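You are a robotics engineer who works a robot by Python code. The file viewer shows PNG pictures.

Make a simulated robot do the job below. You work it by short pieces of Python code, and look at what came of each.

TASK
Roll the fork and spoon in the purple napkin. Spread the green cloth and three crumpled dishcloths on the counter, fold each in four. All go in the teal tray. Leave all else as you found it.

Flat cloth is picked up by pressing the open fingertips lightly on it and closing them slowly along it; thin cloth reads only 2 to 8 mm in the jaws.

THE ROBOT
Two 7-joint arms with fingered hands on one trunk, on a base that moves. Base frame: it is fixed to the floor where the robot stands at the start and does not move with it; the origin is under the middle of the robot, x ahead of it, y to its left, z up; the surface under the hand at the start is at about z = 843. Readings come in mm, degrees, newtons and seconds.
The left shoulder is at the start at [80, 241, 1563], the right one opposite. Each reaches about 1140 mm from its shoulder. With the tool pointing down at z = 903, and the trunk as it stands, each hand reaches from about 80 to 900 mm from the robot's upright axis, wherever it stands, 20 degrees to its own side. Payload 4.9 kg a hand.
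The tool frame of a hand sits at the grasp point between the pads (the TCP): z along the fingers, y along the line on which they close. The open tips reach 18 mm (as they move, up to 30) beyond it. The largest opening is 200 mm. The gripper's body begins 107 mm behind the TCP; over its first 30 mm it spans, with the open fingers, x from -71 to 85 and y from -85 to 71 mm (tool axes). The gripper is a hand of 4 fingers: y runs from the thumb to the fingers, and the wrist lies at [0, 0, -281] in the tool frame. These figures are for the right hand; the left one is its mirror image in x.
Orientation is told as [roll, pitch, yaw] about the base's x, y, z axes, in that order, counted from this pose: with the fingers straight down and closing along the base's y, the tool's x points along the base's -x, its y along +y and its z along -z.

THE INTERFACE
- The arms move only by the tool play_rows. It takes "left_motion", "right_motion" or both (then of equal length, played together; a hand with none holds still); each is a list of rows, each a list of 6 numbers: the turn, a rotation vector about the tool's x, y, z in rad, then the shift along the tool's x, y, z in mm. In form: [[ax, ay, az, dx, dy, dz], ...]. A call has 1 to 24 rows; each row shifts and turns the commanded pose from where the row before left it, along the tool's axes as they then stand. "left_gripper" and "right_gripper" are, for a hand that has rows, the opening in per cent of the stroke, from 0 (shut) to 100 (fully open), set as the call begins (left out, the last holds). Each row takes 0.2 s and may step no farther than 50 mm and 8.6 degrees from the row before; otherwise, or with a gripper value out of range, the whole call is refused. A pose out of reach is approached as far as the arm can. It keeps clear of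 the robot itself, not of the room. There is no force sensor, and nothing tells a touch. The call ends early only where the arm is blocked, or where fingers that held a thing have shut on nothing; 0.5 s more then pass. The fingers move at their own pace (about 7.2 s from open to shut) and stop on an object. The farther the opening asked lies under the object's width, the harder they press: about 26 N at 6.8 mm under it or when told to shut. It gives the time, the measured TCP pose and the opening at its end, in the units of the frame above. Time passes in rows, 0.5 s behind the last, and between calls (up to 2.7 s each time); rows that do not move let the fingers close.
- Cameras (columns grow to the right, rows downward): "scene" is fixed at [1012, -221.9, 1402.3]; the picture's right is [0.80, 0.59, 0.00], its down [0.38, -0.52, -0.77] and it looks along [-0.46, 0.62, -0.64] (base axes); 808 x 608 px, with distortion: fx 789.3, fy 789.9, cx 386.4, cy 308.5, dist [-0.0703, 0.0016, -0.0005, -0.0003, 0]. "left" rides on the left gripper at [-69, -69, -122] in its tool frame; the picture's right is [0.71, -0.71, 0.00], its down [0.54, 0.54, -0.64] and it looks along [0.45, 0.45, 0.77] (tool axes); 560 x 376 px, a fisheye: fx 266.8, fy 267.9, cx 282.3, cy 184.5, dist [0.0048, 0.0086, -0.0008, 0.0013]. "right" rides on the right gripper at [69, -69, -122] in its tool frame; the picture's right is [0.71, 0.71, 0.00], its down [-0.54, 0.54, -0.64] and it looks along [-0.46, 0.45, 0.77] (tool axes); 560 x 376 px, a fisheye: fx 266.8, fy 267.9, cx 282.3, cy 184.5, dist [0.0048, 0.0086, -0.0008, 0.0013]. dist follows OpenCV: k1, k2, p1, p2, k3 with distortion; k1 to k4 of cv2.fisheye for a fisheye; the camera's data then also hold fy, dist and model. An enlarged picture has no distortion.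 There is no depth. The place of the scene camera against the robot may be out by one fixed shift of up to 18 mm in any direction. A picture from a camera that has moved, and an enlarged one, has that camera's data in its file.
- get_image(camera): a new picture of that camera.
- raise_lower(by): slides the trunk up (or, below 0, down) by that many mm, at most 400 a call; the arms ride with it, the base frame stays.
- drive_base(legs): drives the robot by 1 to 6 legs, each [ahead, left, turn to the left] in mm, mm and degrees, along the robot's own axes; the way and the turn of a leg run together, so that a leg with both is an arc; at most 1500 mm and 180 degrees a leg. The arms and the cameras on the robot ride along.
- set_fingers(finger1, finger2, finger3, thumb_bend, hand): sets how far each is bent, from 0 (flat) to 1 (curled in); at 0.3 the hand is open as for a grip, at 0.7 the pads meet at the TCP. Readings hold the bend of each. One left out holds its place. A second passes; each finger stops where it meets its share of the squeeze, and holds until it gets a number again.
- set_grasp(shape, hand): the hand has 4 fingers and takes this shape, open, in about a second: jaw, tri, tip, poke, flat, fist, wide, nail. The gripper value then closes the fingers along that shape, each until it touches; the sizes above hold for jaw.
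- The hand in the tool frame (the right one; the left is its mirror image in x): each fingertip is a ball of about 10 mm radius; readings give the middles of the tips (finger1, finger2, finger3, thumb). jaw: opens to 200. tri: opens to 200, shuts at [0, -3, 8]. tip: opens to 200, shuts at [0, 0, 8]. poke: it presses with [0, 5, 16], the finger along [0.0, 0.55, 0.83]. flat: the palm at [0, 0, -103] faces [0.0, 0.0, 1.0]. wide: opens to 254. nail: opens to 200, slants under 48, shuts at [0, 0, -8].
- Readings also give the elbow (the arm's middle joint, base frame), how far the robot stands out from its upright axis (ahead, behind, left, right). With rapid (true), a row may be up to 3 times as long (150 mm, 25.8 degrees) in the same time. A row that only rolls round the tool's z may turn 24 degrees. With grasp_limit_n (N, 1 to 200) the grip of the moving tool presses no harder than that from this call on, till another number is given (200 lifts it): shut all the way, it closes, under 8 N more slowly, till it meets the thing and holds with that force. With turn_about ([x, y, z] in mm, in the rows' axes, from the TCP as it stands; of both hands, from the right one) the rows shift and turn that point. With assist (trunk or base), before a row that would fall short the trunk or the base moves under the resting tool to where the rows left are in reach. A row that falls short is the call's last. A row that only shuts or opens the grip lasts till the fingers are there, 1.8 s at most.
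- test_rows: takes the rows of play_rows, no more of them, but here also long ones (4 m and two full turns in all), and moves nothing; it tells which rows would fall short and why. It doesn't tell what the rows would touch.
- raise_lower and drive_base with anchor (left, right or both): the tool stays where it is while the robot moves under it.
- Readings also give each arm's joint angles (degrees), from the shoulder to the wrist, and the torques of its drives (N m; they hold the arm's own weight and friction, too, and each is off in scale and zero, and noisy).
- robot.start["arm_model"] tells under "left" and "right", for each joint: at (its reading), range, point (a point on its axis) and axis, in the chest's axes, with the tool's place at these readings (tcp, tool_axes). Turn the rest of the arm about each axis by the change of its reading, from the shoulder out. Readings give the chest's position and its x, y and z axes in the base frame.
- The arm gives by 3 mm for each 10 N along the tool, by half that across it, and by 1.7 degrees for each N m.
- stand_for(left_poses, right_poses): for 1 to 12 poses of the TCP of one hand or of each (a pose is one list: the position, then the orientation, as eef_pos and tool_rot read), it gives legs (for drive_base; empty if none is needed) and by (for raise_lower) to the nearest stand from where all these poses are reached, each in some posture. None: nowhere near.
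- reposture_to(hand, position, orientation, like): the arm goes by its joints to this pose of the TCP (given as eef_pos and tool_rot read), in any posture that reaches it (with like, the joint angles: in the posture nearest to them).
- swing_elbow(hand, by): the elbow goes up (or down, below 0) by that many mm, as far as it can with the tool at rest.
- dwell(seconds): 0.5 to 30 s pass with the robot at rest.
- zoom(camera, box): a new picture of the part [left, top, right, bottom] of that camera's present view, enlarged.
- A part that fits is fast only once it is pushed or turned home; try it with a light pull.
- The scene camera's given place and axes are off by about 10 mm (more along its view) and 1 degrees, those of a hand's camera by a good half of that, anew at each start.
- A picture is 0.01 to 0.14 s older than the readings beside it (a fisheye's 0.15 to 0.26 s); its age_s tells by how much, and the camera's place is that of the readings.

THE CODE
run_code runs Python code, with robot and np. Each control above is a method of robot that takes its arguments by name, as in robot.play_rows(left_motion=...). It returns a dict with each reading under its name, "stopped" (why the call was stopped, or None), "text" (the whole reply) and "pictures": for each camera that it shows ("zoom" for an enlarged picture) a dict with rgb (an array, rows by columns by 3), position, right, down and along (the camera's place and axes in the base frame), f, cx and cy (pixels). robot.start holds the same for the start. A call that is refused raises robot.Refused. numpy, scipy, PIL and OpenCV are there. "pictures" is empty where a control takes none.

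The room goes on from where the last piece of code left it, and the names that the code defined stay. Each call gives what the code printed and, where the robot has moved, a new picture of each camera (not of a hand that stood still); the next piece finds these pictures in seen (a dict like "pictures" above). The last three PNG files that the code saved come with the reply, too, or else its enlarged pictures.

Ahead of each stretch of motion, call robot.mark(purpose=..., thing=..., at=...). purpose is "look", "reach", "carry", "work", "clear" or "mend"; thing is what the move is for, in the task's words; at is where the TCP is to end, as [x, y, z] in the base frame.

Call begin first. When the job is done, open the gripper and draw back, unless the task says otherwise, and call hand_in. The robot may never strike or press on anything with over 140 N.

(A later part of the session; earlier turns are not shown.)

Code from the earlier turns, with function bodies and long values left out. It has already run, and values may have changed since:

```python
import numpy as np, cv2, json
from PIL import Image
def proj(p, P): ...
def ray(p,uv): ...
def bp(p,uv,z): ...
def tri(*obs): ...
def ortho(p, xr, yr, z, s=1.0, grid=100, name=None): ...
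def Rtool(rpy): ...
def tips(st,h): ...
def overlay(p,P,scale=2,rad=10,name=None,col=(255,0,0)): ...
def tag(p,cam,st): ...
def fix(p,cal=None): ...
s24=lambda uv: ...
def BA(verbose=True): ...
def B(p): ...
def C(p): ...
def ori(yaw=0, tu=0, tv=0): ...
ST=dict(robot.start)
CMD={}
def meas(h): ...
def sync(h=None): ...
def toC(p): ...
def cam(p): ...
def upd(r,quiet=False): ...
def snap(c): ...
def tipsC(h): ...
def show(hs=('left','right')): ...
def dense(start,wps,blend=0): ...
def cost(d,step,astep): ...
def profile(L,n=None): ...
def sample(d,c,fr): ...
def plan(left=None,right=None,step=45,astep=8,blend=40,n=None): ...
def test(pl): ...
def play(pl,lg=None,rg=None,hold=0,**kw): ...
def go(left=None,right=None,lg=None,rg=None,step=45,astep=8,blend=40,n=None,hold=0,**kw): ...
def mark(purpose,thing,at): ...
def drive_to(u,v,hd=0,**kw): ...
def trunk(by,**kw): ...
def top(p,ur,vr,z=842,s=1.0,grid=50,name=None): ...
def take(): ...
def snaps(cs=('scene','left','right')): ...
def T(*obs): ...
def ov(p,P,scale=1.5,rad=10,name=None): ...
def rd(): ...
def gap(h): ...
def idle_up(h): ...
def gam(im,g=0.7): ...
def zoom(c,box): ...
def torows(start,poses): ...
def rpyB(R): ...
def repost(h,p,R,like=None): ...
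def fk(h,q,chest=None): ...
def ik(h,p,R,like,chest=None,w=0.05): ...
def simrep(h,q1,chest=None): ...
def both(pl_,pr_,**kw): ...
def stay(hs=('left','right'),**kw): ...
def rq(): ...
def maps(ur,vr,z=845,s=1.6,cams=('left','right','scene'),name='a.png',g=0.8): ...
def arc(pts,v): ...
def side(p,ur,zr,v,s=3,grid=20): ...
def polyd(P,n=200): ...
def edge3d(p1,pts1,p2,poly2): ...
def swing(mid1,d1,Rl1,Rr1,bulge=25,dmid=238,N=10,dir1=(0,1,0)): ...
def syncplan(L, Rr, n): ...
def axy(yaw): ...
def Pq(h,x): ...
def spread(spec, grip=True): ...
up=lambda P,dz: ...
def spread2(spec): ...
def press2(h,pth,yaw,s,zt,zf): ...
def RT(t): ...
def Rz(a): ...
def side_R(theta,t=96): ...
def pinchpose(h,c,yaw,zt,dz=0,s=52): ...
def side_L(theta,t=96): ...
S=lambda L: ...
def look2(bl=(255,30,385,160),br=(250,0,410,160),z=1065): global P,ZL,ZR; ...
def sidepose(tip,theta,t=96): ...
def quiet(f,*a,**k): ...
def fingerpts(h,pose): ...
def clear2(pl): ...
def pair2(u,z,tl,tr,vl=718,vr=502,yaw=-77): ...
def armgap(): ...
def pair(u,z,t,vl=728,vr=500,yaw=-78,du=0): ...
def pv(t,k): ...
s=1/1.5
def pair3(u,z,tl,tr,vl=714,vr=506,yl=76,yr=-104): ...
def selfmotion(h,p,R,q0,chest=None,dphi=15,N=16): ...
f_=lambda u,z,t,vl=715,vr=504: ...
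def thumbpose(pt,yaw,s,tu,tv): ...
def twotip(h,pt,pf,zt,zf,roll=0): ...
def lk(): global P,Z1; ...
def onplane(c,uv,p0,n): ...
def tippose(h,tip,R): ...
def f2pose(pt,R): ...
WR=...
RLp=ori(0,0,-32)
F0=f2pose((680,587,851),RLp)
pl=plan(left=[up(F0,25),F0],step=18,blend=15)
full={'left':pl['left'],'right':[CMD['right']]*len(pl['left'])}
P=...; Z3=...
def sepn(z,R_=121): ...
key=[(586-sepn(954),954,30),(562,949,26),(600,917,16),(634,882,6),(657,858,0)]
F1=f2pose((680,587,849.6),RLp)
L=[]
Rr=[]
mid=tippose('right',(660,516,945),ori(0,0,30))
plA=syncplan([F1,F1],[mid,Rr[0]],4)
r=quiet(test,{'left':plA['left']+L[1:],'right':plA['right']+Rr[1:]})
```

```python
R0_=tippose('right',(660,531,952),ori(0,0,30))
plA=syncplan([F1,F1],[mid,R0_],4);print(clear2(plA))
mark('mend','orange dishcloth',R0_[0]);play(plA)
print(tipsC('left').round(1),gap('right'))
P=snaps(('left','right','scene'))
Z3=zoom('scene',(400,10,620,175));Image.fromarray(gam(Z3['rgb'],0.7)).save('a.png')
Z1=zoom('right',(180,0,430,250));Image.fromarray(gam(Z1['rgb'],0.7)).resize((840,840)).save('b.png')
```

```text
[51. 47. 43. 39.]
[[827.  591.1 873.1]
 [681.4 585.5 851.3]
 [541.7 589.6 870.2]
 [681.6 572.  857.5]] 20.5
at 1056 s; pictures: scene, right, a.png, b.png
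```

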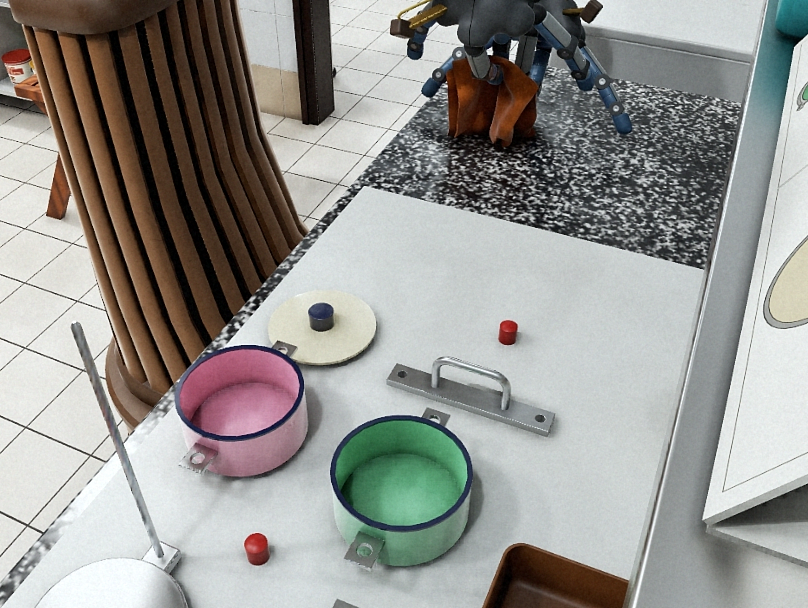

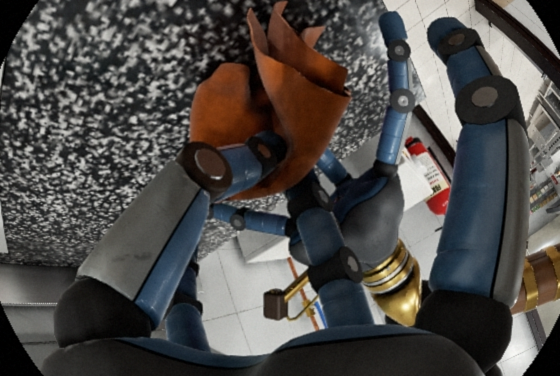

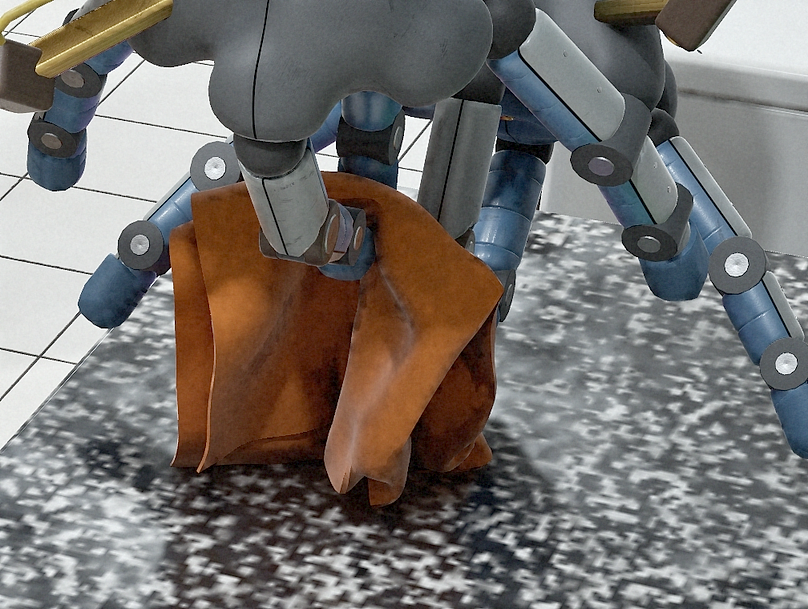

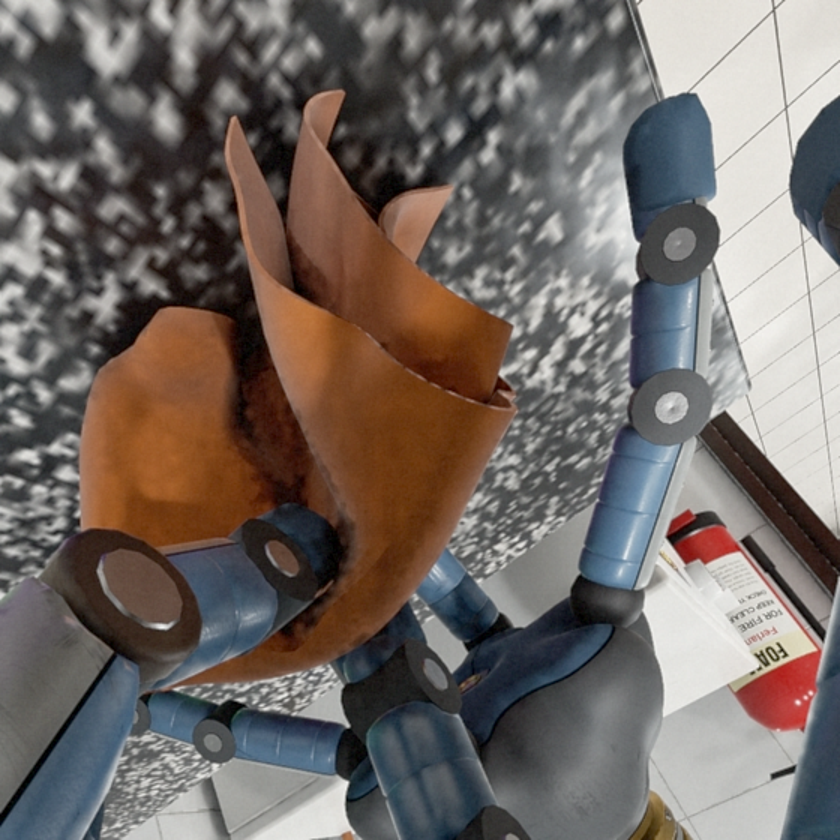

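```python
key=[(552,954,28),(575,944,22),(606,916,14),(638,882,6),(660,860,0)]
L=[];Rr=[]
for v,z,t in key:
    Rr.append(tippose('right',(660,v,z),ori(0,0,t)));L.append(f2pose((680,v+sepn(z,123)+1,849.6),RLp))
pl=syncplan(L,Rr,20);print(clear2(pl),[round(l[0][1]) for l in L])
r=quiet(test,pl);print(r['text'][:100])
if 'short' not in r['text']:
    mark('mend','orange dishcloth',Rr[-1][0]);play(pl)
    print(tipsC('left').round(1),tipsC('right').round(1),gap('right'))
    P=snaps(('left','right','scene'))
    Z3=zoom('scene',(400,10,620,175));Image.fromarray(gam(Z3['rgb'],0.7)).save('a.png')
    Image.fromarray(gam(np.hstack([top(P['left'],(550,760),(500,830),843,2.6,grid=20),top(P['right'],(550,760),(500,830),843,2.6,grid=20)]),0.7)).save('b.png')
```

```text
[39. 39. 39. 39. 39. 41. 43. 45. 48. 52. 55. 55. 52. 48. 46. 45. 45. 45.
 44. 44.] [605, 646, 705, 755, 782]
every row is in reach
left fingertips at the last pose, as now bent (base frame): [[637.0, 948.0, 87
[[827.  787.9 872.4]
 [681.4 782.3 850.7]
 [541.7 786.4 869.6]
 [681.6 768.7 857. ]] [[543.7 660.9 862. ]
 [660.1 670.4 855.7]
 [776.4 660.9 862.5]
 [660.1 650.  857.8]] 20.5
at 1061 s; pictures: scene, right, left, a.png, b.png
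```

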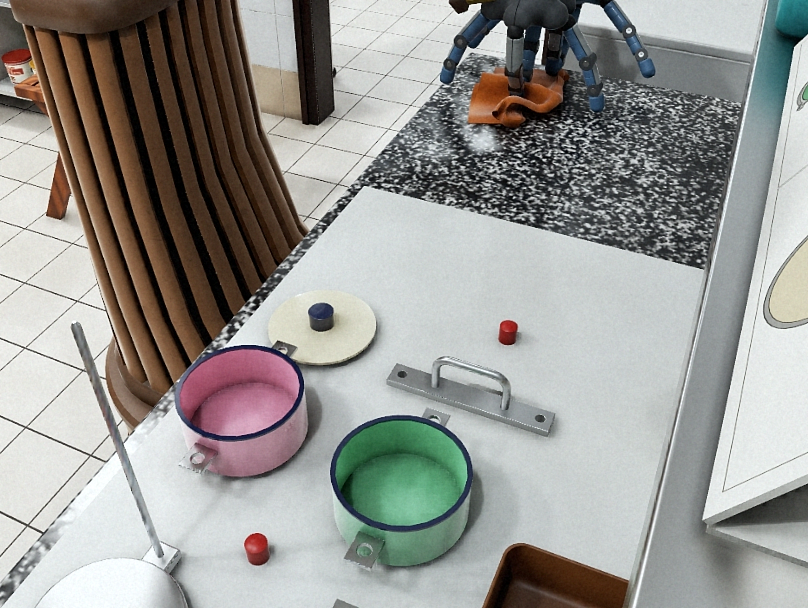

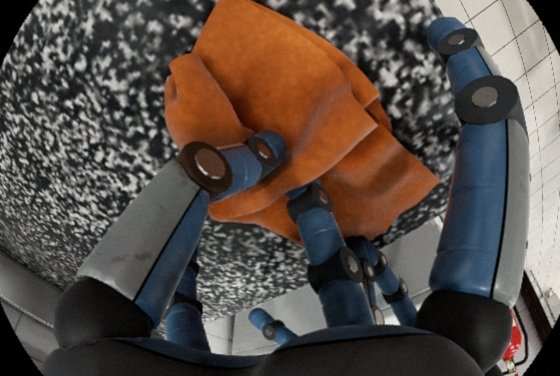

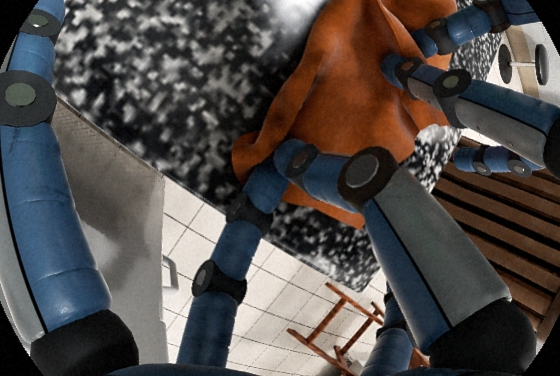

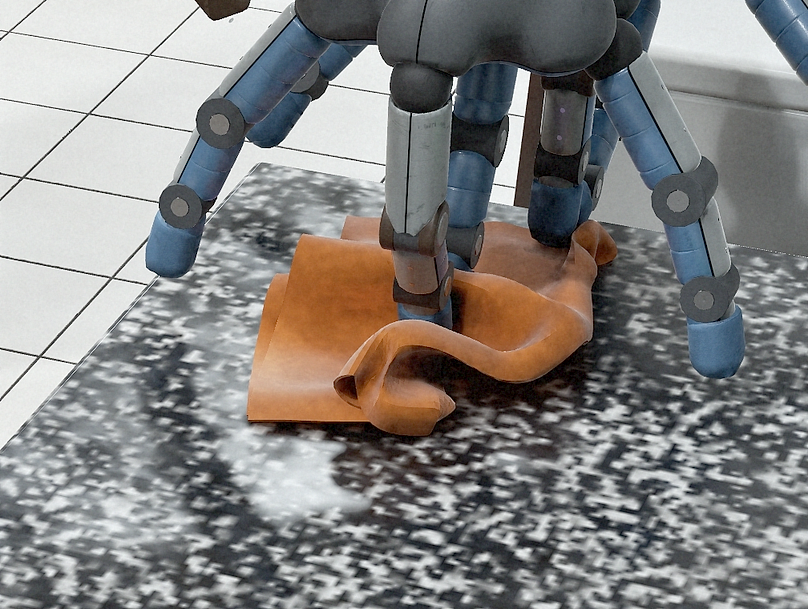

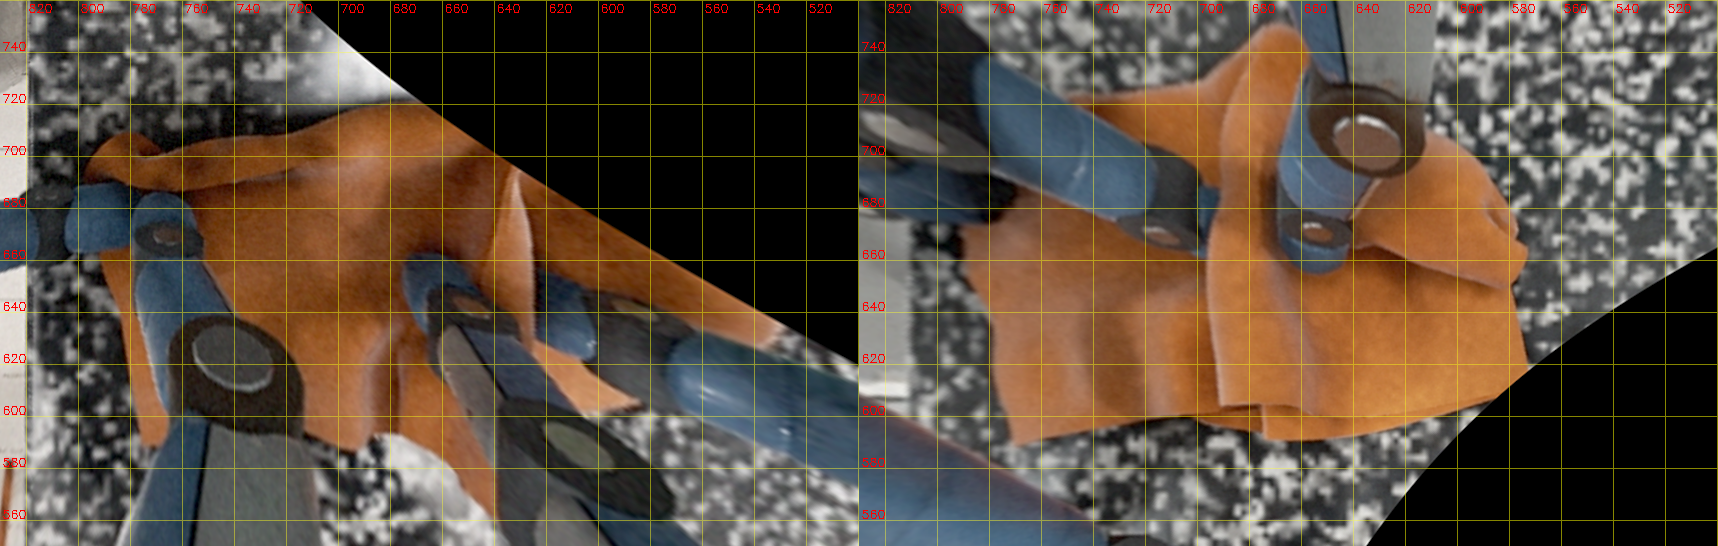

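```python
pL,RL=CMD['left']
st,rows=spread2({'right':('thumb',(660,650.5),0,20.5,56,850.6,857.5,861)})
print(st['right'][0].round(1),[r_[0].round(1) for r_ in rows['right']])
mark('mend','orange dishcloth',st['right'][0])
go(left=[(pL+np.array([0,8,25]),RL),(pL+np.array([10,70,60]),RL)],right=[st['right']],step=20,blend=15)
print(tipsC('right').round(1))
play(rows,rg=18.5)
print(tipsC('right').round(1),gap('right'))
P=snaps(('left','right','scene'))
Z3=zoom('scene',(400,10,620,175));Image.fromarray(gam(Z3['rgb'],0.7)).save('a.png')
Image.fromarray(gam(np.hstack([top(P['left'],(550,760),(500,830),843,2.6,grid=20),top(P['right'],(550,760),(500,830),843,2.6,grid=20)]),0.7)).save('b.png')
Z1=zoom('right',(180,0,450,270));Image.fromarray(gam(Z1['rgb'],0.7)).resize((840,840)).save('c.png')
```

```text
[659.5 658.7 861.8] [array([659.5, 661.9, 862.2]), array([659.5, 664.9, 862.6]), array([659.5, 667.9, 862.9]), array([659.5, 670.8, 863.2]), array([659.5, 673.7, 863.5]), array([659.5, 676.5, 863.8]), array([659.5, 677.6, 863.9])]
[[544.3 659.9 859.8]
 [660.7 671.  857.4]
 [777.  659.5 860.5]
 [660.6 653.  851.4]]
[[514.  675.3 878.8]
 [660.9 707.7 863.9]
 [806.3 675.  879.5]
 [659.8 650.9 852.5]] 58.0
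at 1065 s; pictures: scene, right, left, a.png, b.png, c.png
```

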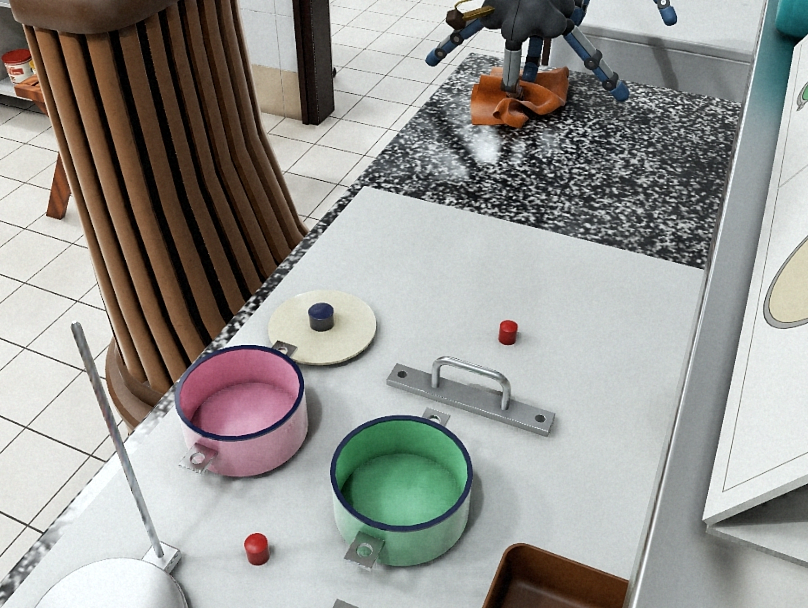

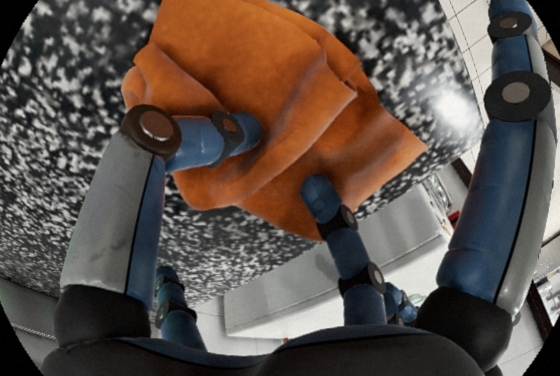

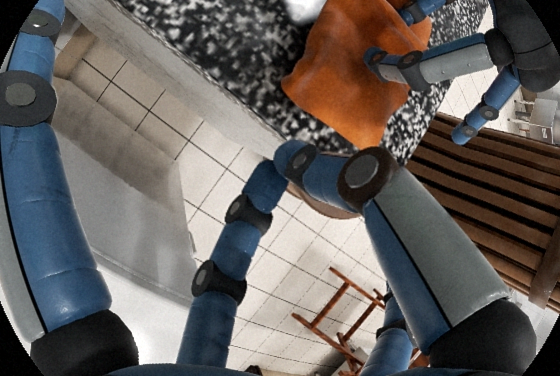

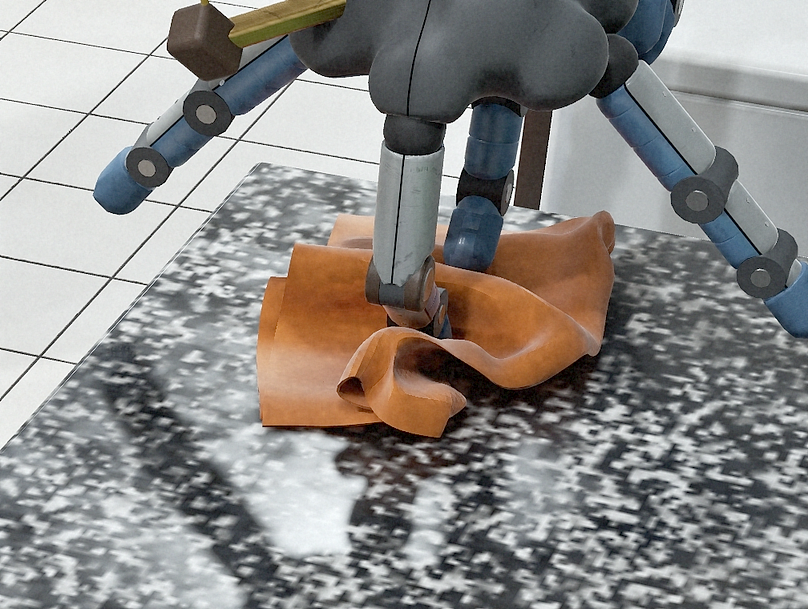

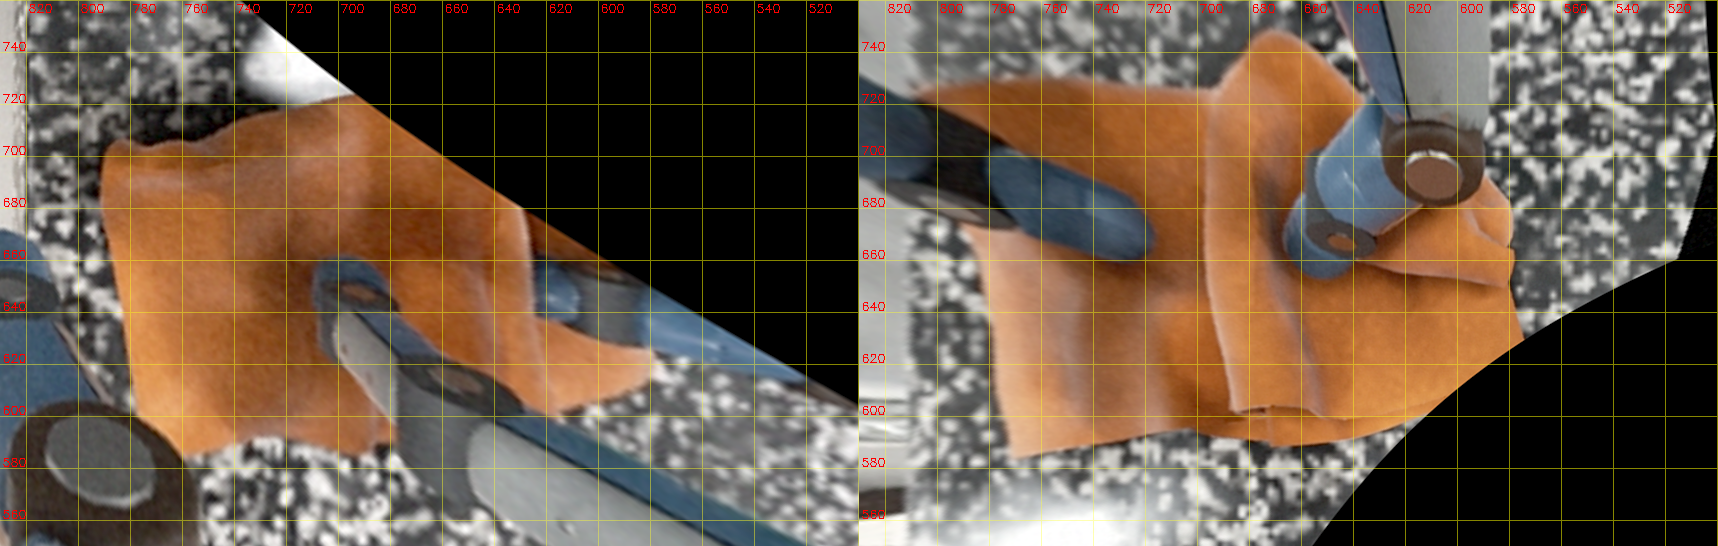

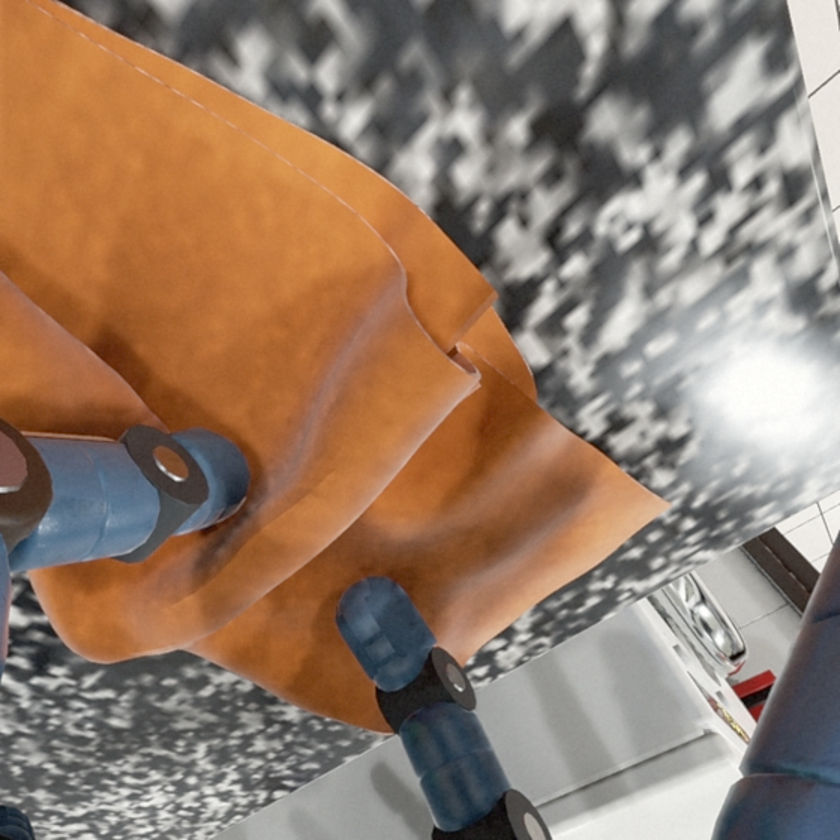

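```python
PR=pinchpose('right',(660.5,678.3),0,850,s=57)
mark('mend','orange dishcloth',PR[0])
go(right=[PR],n=3)
print(tipsC('right').round(1))
stay(('right',),rg=0,grasp_limit_n=13)
print(gap('right'),tipsC('right').round(1))
Q=(Pq('right',(665,640,1000)),ori(0,0,0))
mark('work','orange dishcloth',Q[0])
pL,RL=CMD['left']
go(right=[up(PR,90),Q],left=[(Pq('left',(690,870,960)),ori(0,0,-25))],step=18,blend=40,hold=1)
print(gap('right'))
P=snaps(('left','right','scene'))
Z3=zoom('scene',(440,0,640,150));Image.fromarray(gam(Z3['rgb'],0.7)).save('a.png')
Z1=zoom('right',(180,10,430,260));Image.fromarray(gam(Z1['rgb'],0.7)).resize((840,840)).save('b.png')
Z2=zoom('left',(300,0,500,200));Image.fromarray(gam(Z2['rgb'],0.7)).resize((840,840)).save('c.png')
```

```text
[[513.8 680.2 872.8]
 [660.6 708.5 851.8]
 [806.1 681.5 874.5]
 [659.8 651.7 852.5]]
22.4 [[529.6 678.7 862.8]
 [660.7 693.2 853.5]
 [792.  680.5 863.2]
 [660.3 670.9 851.7]]
20.8
at 1072 s; pictures: scene, right, left, a.png, b.png, c.png
```

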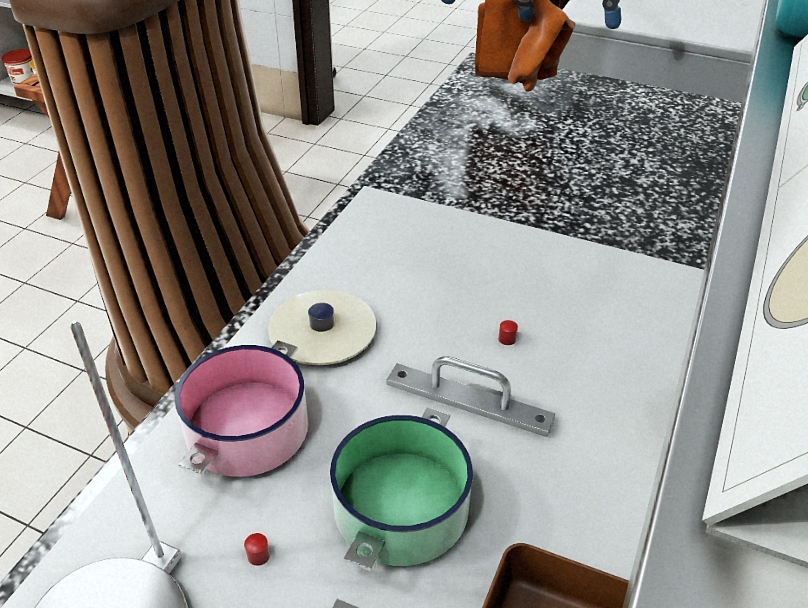

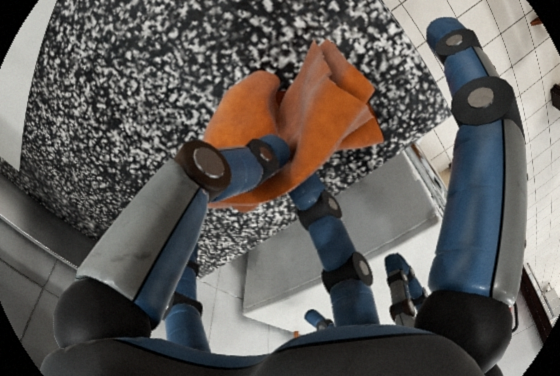

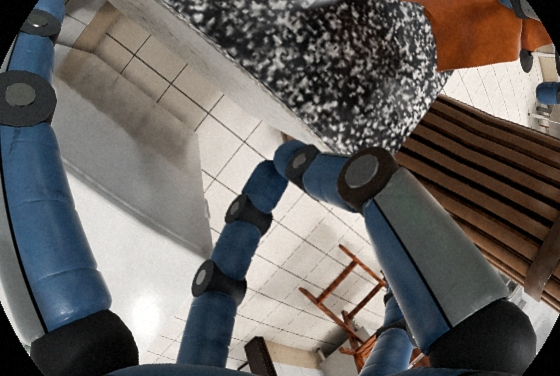

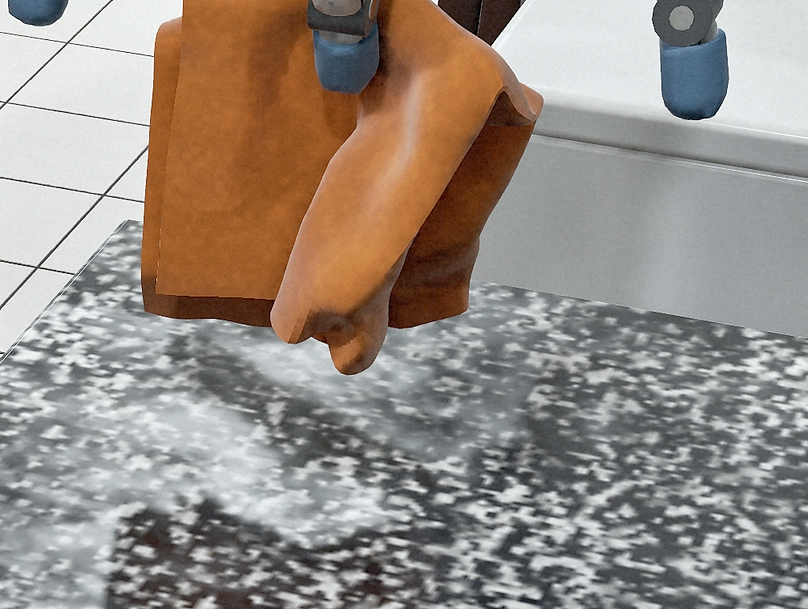

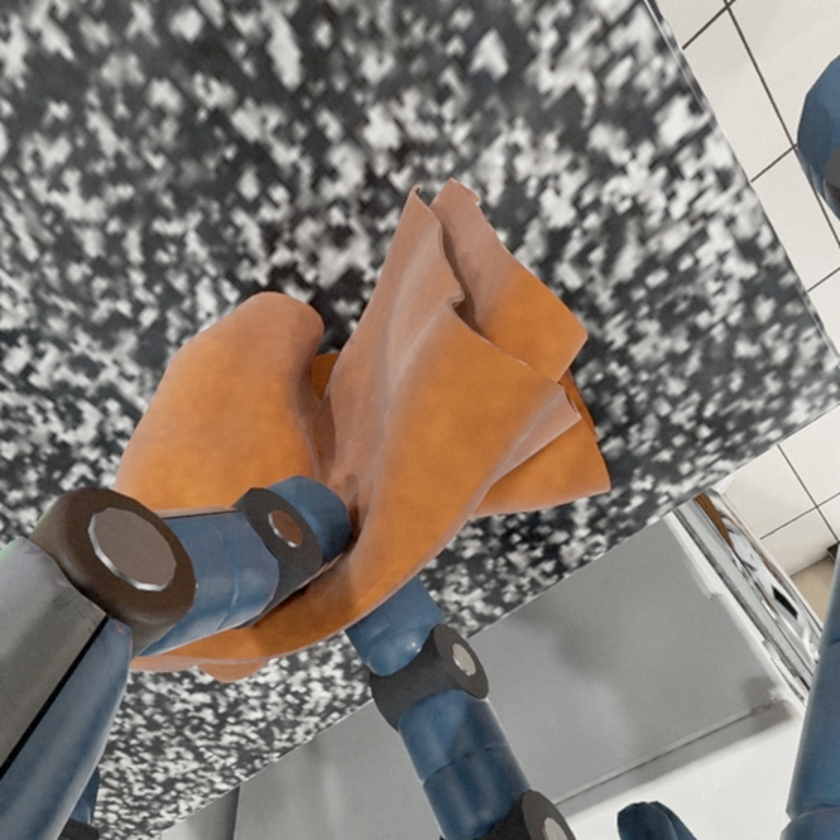

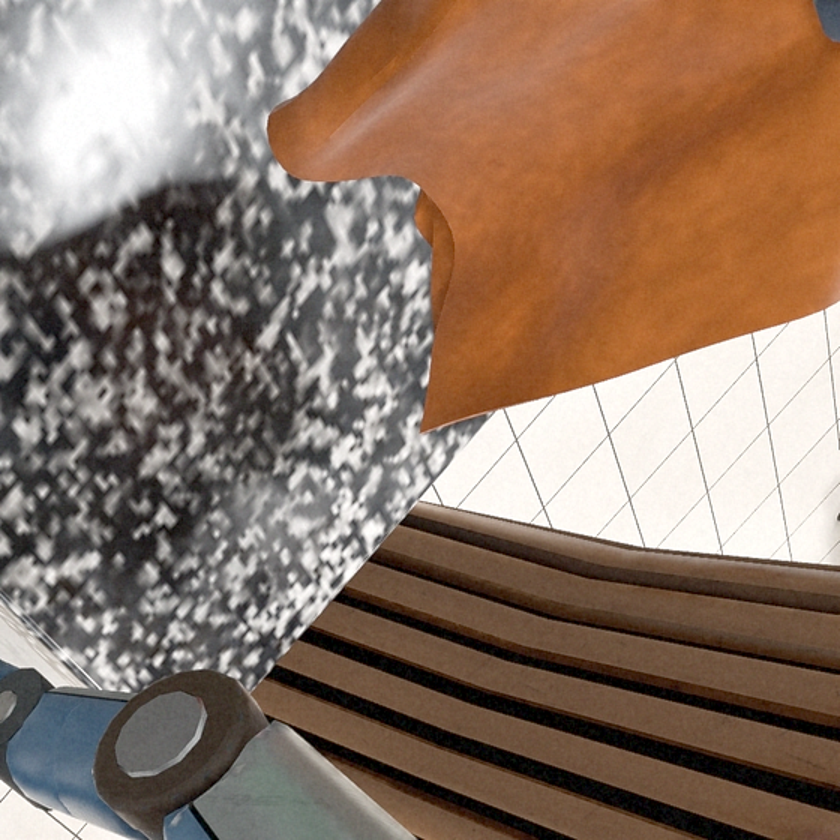

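```python
print(tipsC('right').round(1))
print(T((Z1,(417*s,187*s)),(Z3,(157,293))),T((Z1,(452*s,178*s)),(Z3,(145,312))))
print(edge3d(Z2,[(422*s,433*s)],Z3,np.array([(142,270),(145,312),(200,320)])))
print(onplane(cam(Z2),(422*s,433*s),(600,0,0),np.array([1.,0,0])),onplane(cam(Z2),(422*s,433*s),(0,660,0),np.array([0,1.,0])))
Za=zoom('scene',(465,40,545,100));Image.fromarray(gam(Za['rgb'],0.55)).save('a.png')
Zb=zoom('right',(300,50,400,150));Image.fromarray(gam(Zb['rgb'],0.7)).resize((840,840)).save('b.png')
Zc=zoom('left',(400,0,560,160));Image.fromarray(gam(Zc['rgb'],0.6)).resize((840,840)).save('c.png')
```

```text
[[549.5 641.2 992.5]
 [664.3 653.1 993. ]
 [780.5 641.2 995.4]
 [664.5 632.4 991.4]]
(array([608.2, 617.1, 905.8]), array([0.2, 0.2])) (array([601. , 625. , 893.8]), array([0.9, 0.9]))
(281.3333333333333, 288.66666666666663) [585.4 673.7 881. ] [0.1 0.1]
[[585.4 673.7 881. ]]
[600.  689.6 898.9] [573.1 660.  865.8]
at 1072 s; pictures: a.png, b.png, c.png
```

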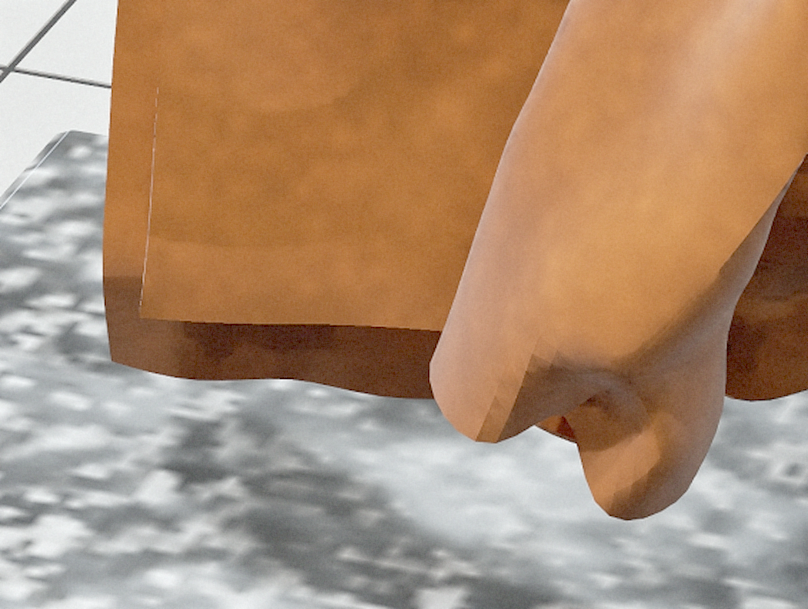

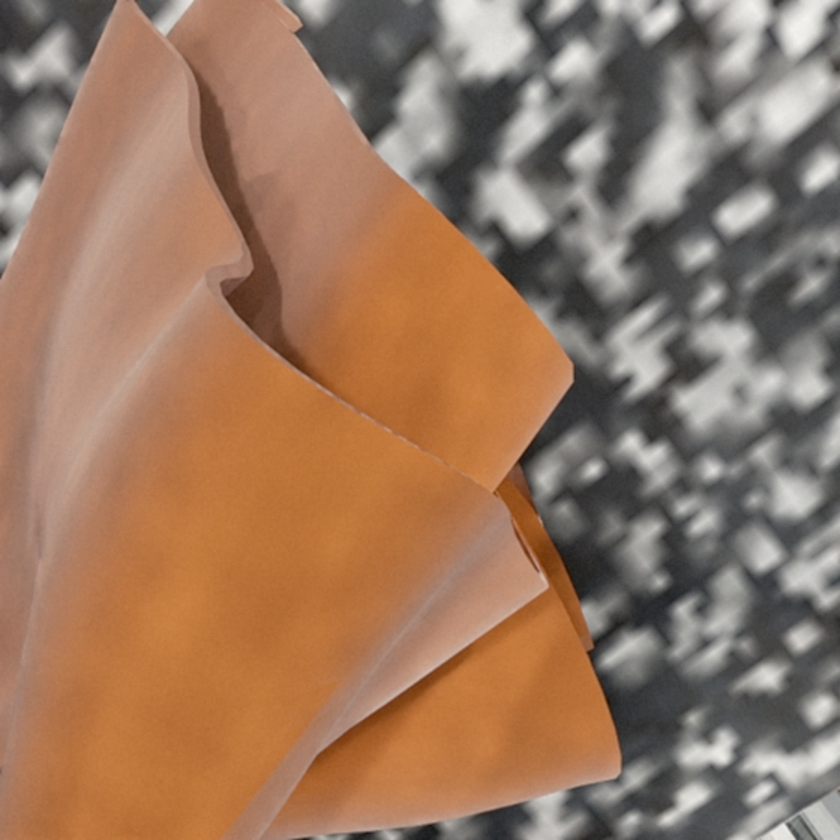

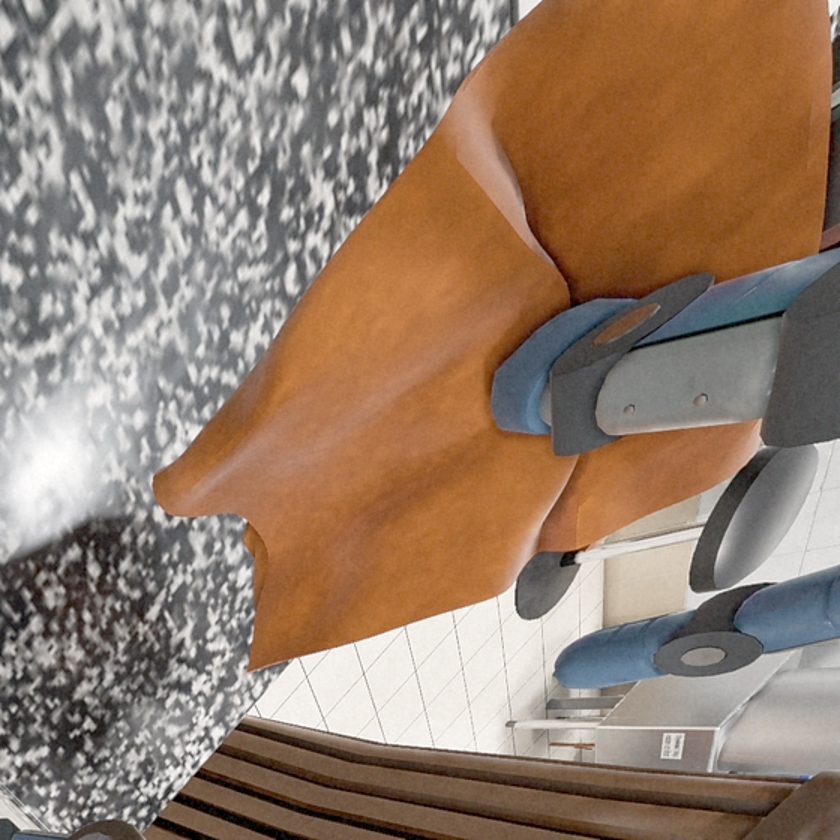

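```python
def rp(u,v,z,t,tv=-2,yaw=-90): return (Pq('right',(u,v,z)),ori(yaw,t,tv))
carry=[rp(720,540,1080,4,0,-45),rp(770,440,1175,12,0,-80),rp(810,325,1330,24),rp(885,305,1332,20)]
drag=[rp(945,305,1304,13),rp(1015,305,1272,4),rp(1058,305,1252,4),rp(1078,305,1243,8),rp(1088,305,1241,14)]
r=quiet(test,plan(right=carry+drag,step=30));print(r['text'][:500])
WLp=[(Pq('left',(620,860,1050)),ori(-30,0,0))]
print(quiet(test,plan(left=WLp))['text'][:100])
```

```text
every row is in reach
right fingertips at the last pose, as now bent (base frame): [[971.0, 646.0, 1232.0], [1007.0, 537.0, 1238.0], [1020.0, 421.0, 1241.0], [988.0, 532.0, 1232.0]]
every row is in reach
left fingertips at the last pose, as now bent (base frame): [[560.0, 929.0, 10
at 1072 s; pictures: scene
```

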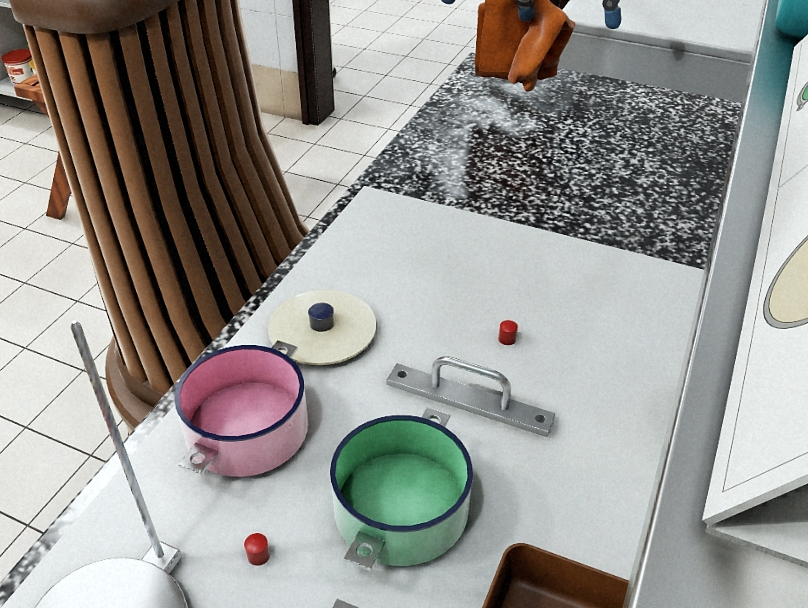

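```python
mark('carry','orange dishcloth',carry[-1][0])
upd(robot.set_fingers(finger1=0.0,finger3=0.45,hand='right'))
print(gap('right'),ST['right_bend'])
go(right=carry,step=35,blend=60,hold=1)
show();print(gap('right'),ST['right_bend'],np.round(ST['right_fingertips']))
P=snaps(('right',))
Image.fromarray(gam(P['right']['rgb'],0.8)).resize((1120,752)).save('a.png')
Image.fromarray(gam(top(P['right'],(930,1190),(180,560),1203,2.6,grid=20),0.8)).save('b.png')
```

```text
20.8 [0.17, 0.69, 0.35, 0.7]
left tcp [691.4 867.4 961.2] err [-0.6 -3.3  0.8] 0.3 w 132.5 fingers q [-41.4, 6.0, 73.4, 90.1, 16.1, -104.9, 60.5] elbow [ 337.  769. 1245.]
right tcp [ 883.2  306.3 1332.6] err [-1.3  0.5  0.3] 0.1 w 127.2 fingers q [54.6, 71.1, -89.1, 117.0, 54.9, -91.0, 59.6] elbow [ 551.  -24. 1544.]
t 1081.6 base [188. 535.] 0.6 chest z 1688.5
20.3 [0.0, 0.69, 0.45, 0.7] [[140.   1.  -9.]
 [  2.  12.   8.]
 [-73.   0.   8.]
 [  0.  -9.   9.]]
at 1082 s; pictures: scene, right, a.png, b.png
```

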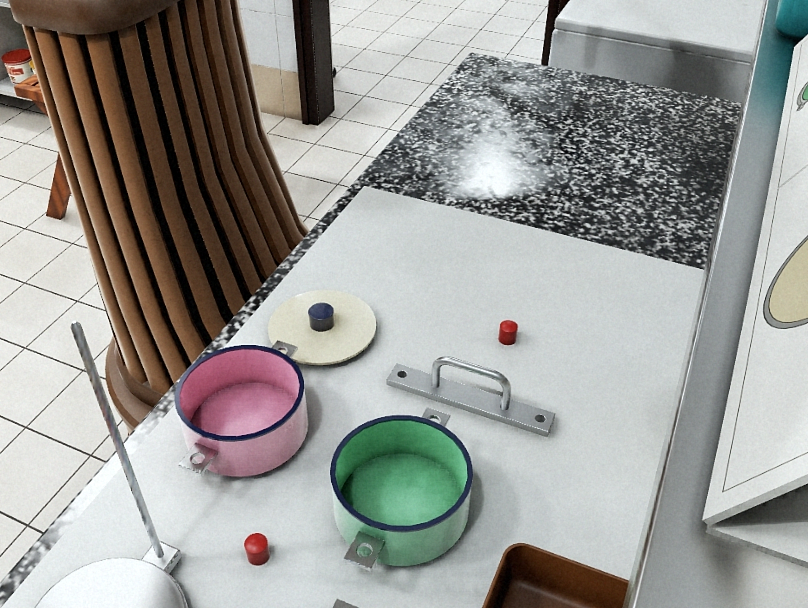

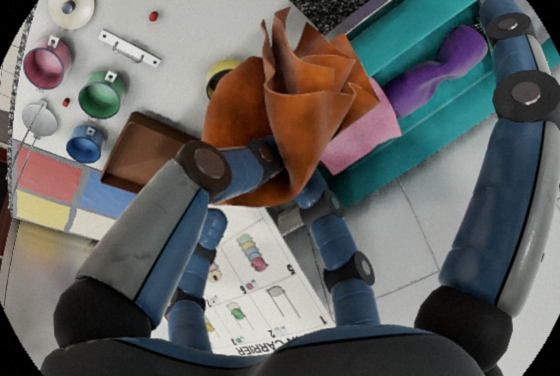

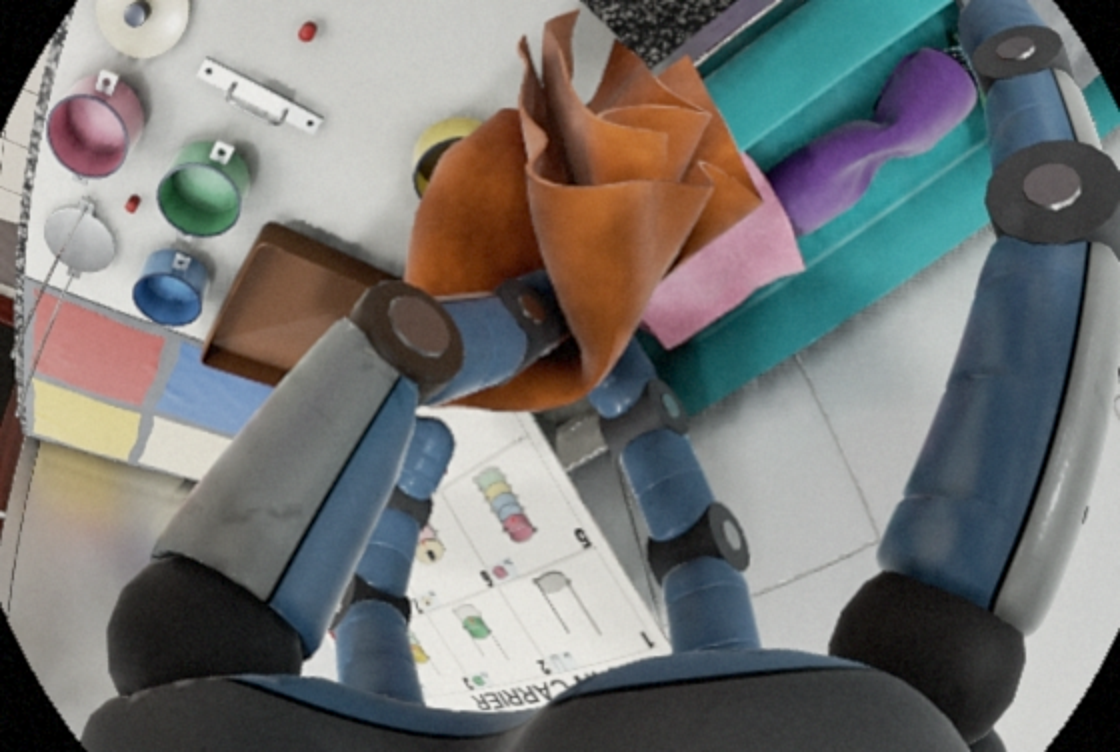

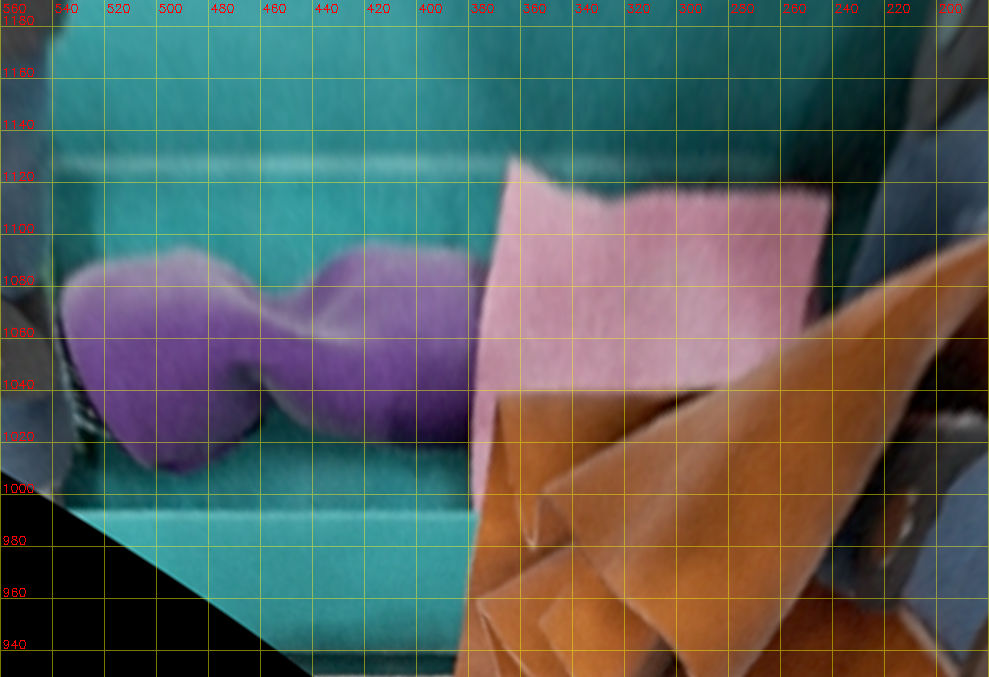

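```python
mark('carry','orange dishcloth',drag[-1][0])
go(right=drag[:-1],step=18,blend=20,hold=1)
show();print(gap('right'),tipsC('right').round())
P=snaps(('right',))
Z1=zoom('right',(170,0,470,300));Image.fromarray(gam(Z1['rgb'],0.7)).resize((840,840)).save('a.png')
Image.fromarray(gam(top(P['right'],(930,1190),(180,460),1215,3,grid=20),0.8)).save('b.png')
```

```text
left tcp [691.7 868.  961.1] err [-0.3 -2.7  0.7] 0.3 w 132.5 fingers q [-41.6, 5.8, 73.5, 90.2, 16.4, -104.9, 60.7] elbow [ 336.  770. 1245.]
right tcp [1076.5  307.2 1244.6] err [-1.   1.4  1.3] 0.2 w 127.2 fingers q [29.3, 72.8, -84.2, 62.6, 65.9, -81.1, 33.8] elbow [ 665.  124. 1560.]
t 1085.0 base [188. 535.] 0.6 chest z 1688.9
20.3 [[1076.  448. 1250.]
 [1089.  308. 1238.]
 [1078.  234. 1239.]
 [1069.  307. 1235.]]
at 1085 s; pictures: scene, right, a.png, b.png
```

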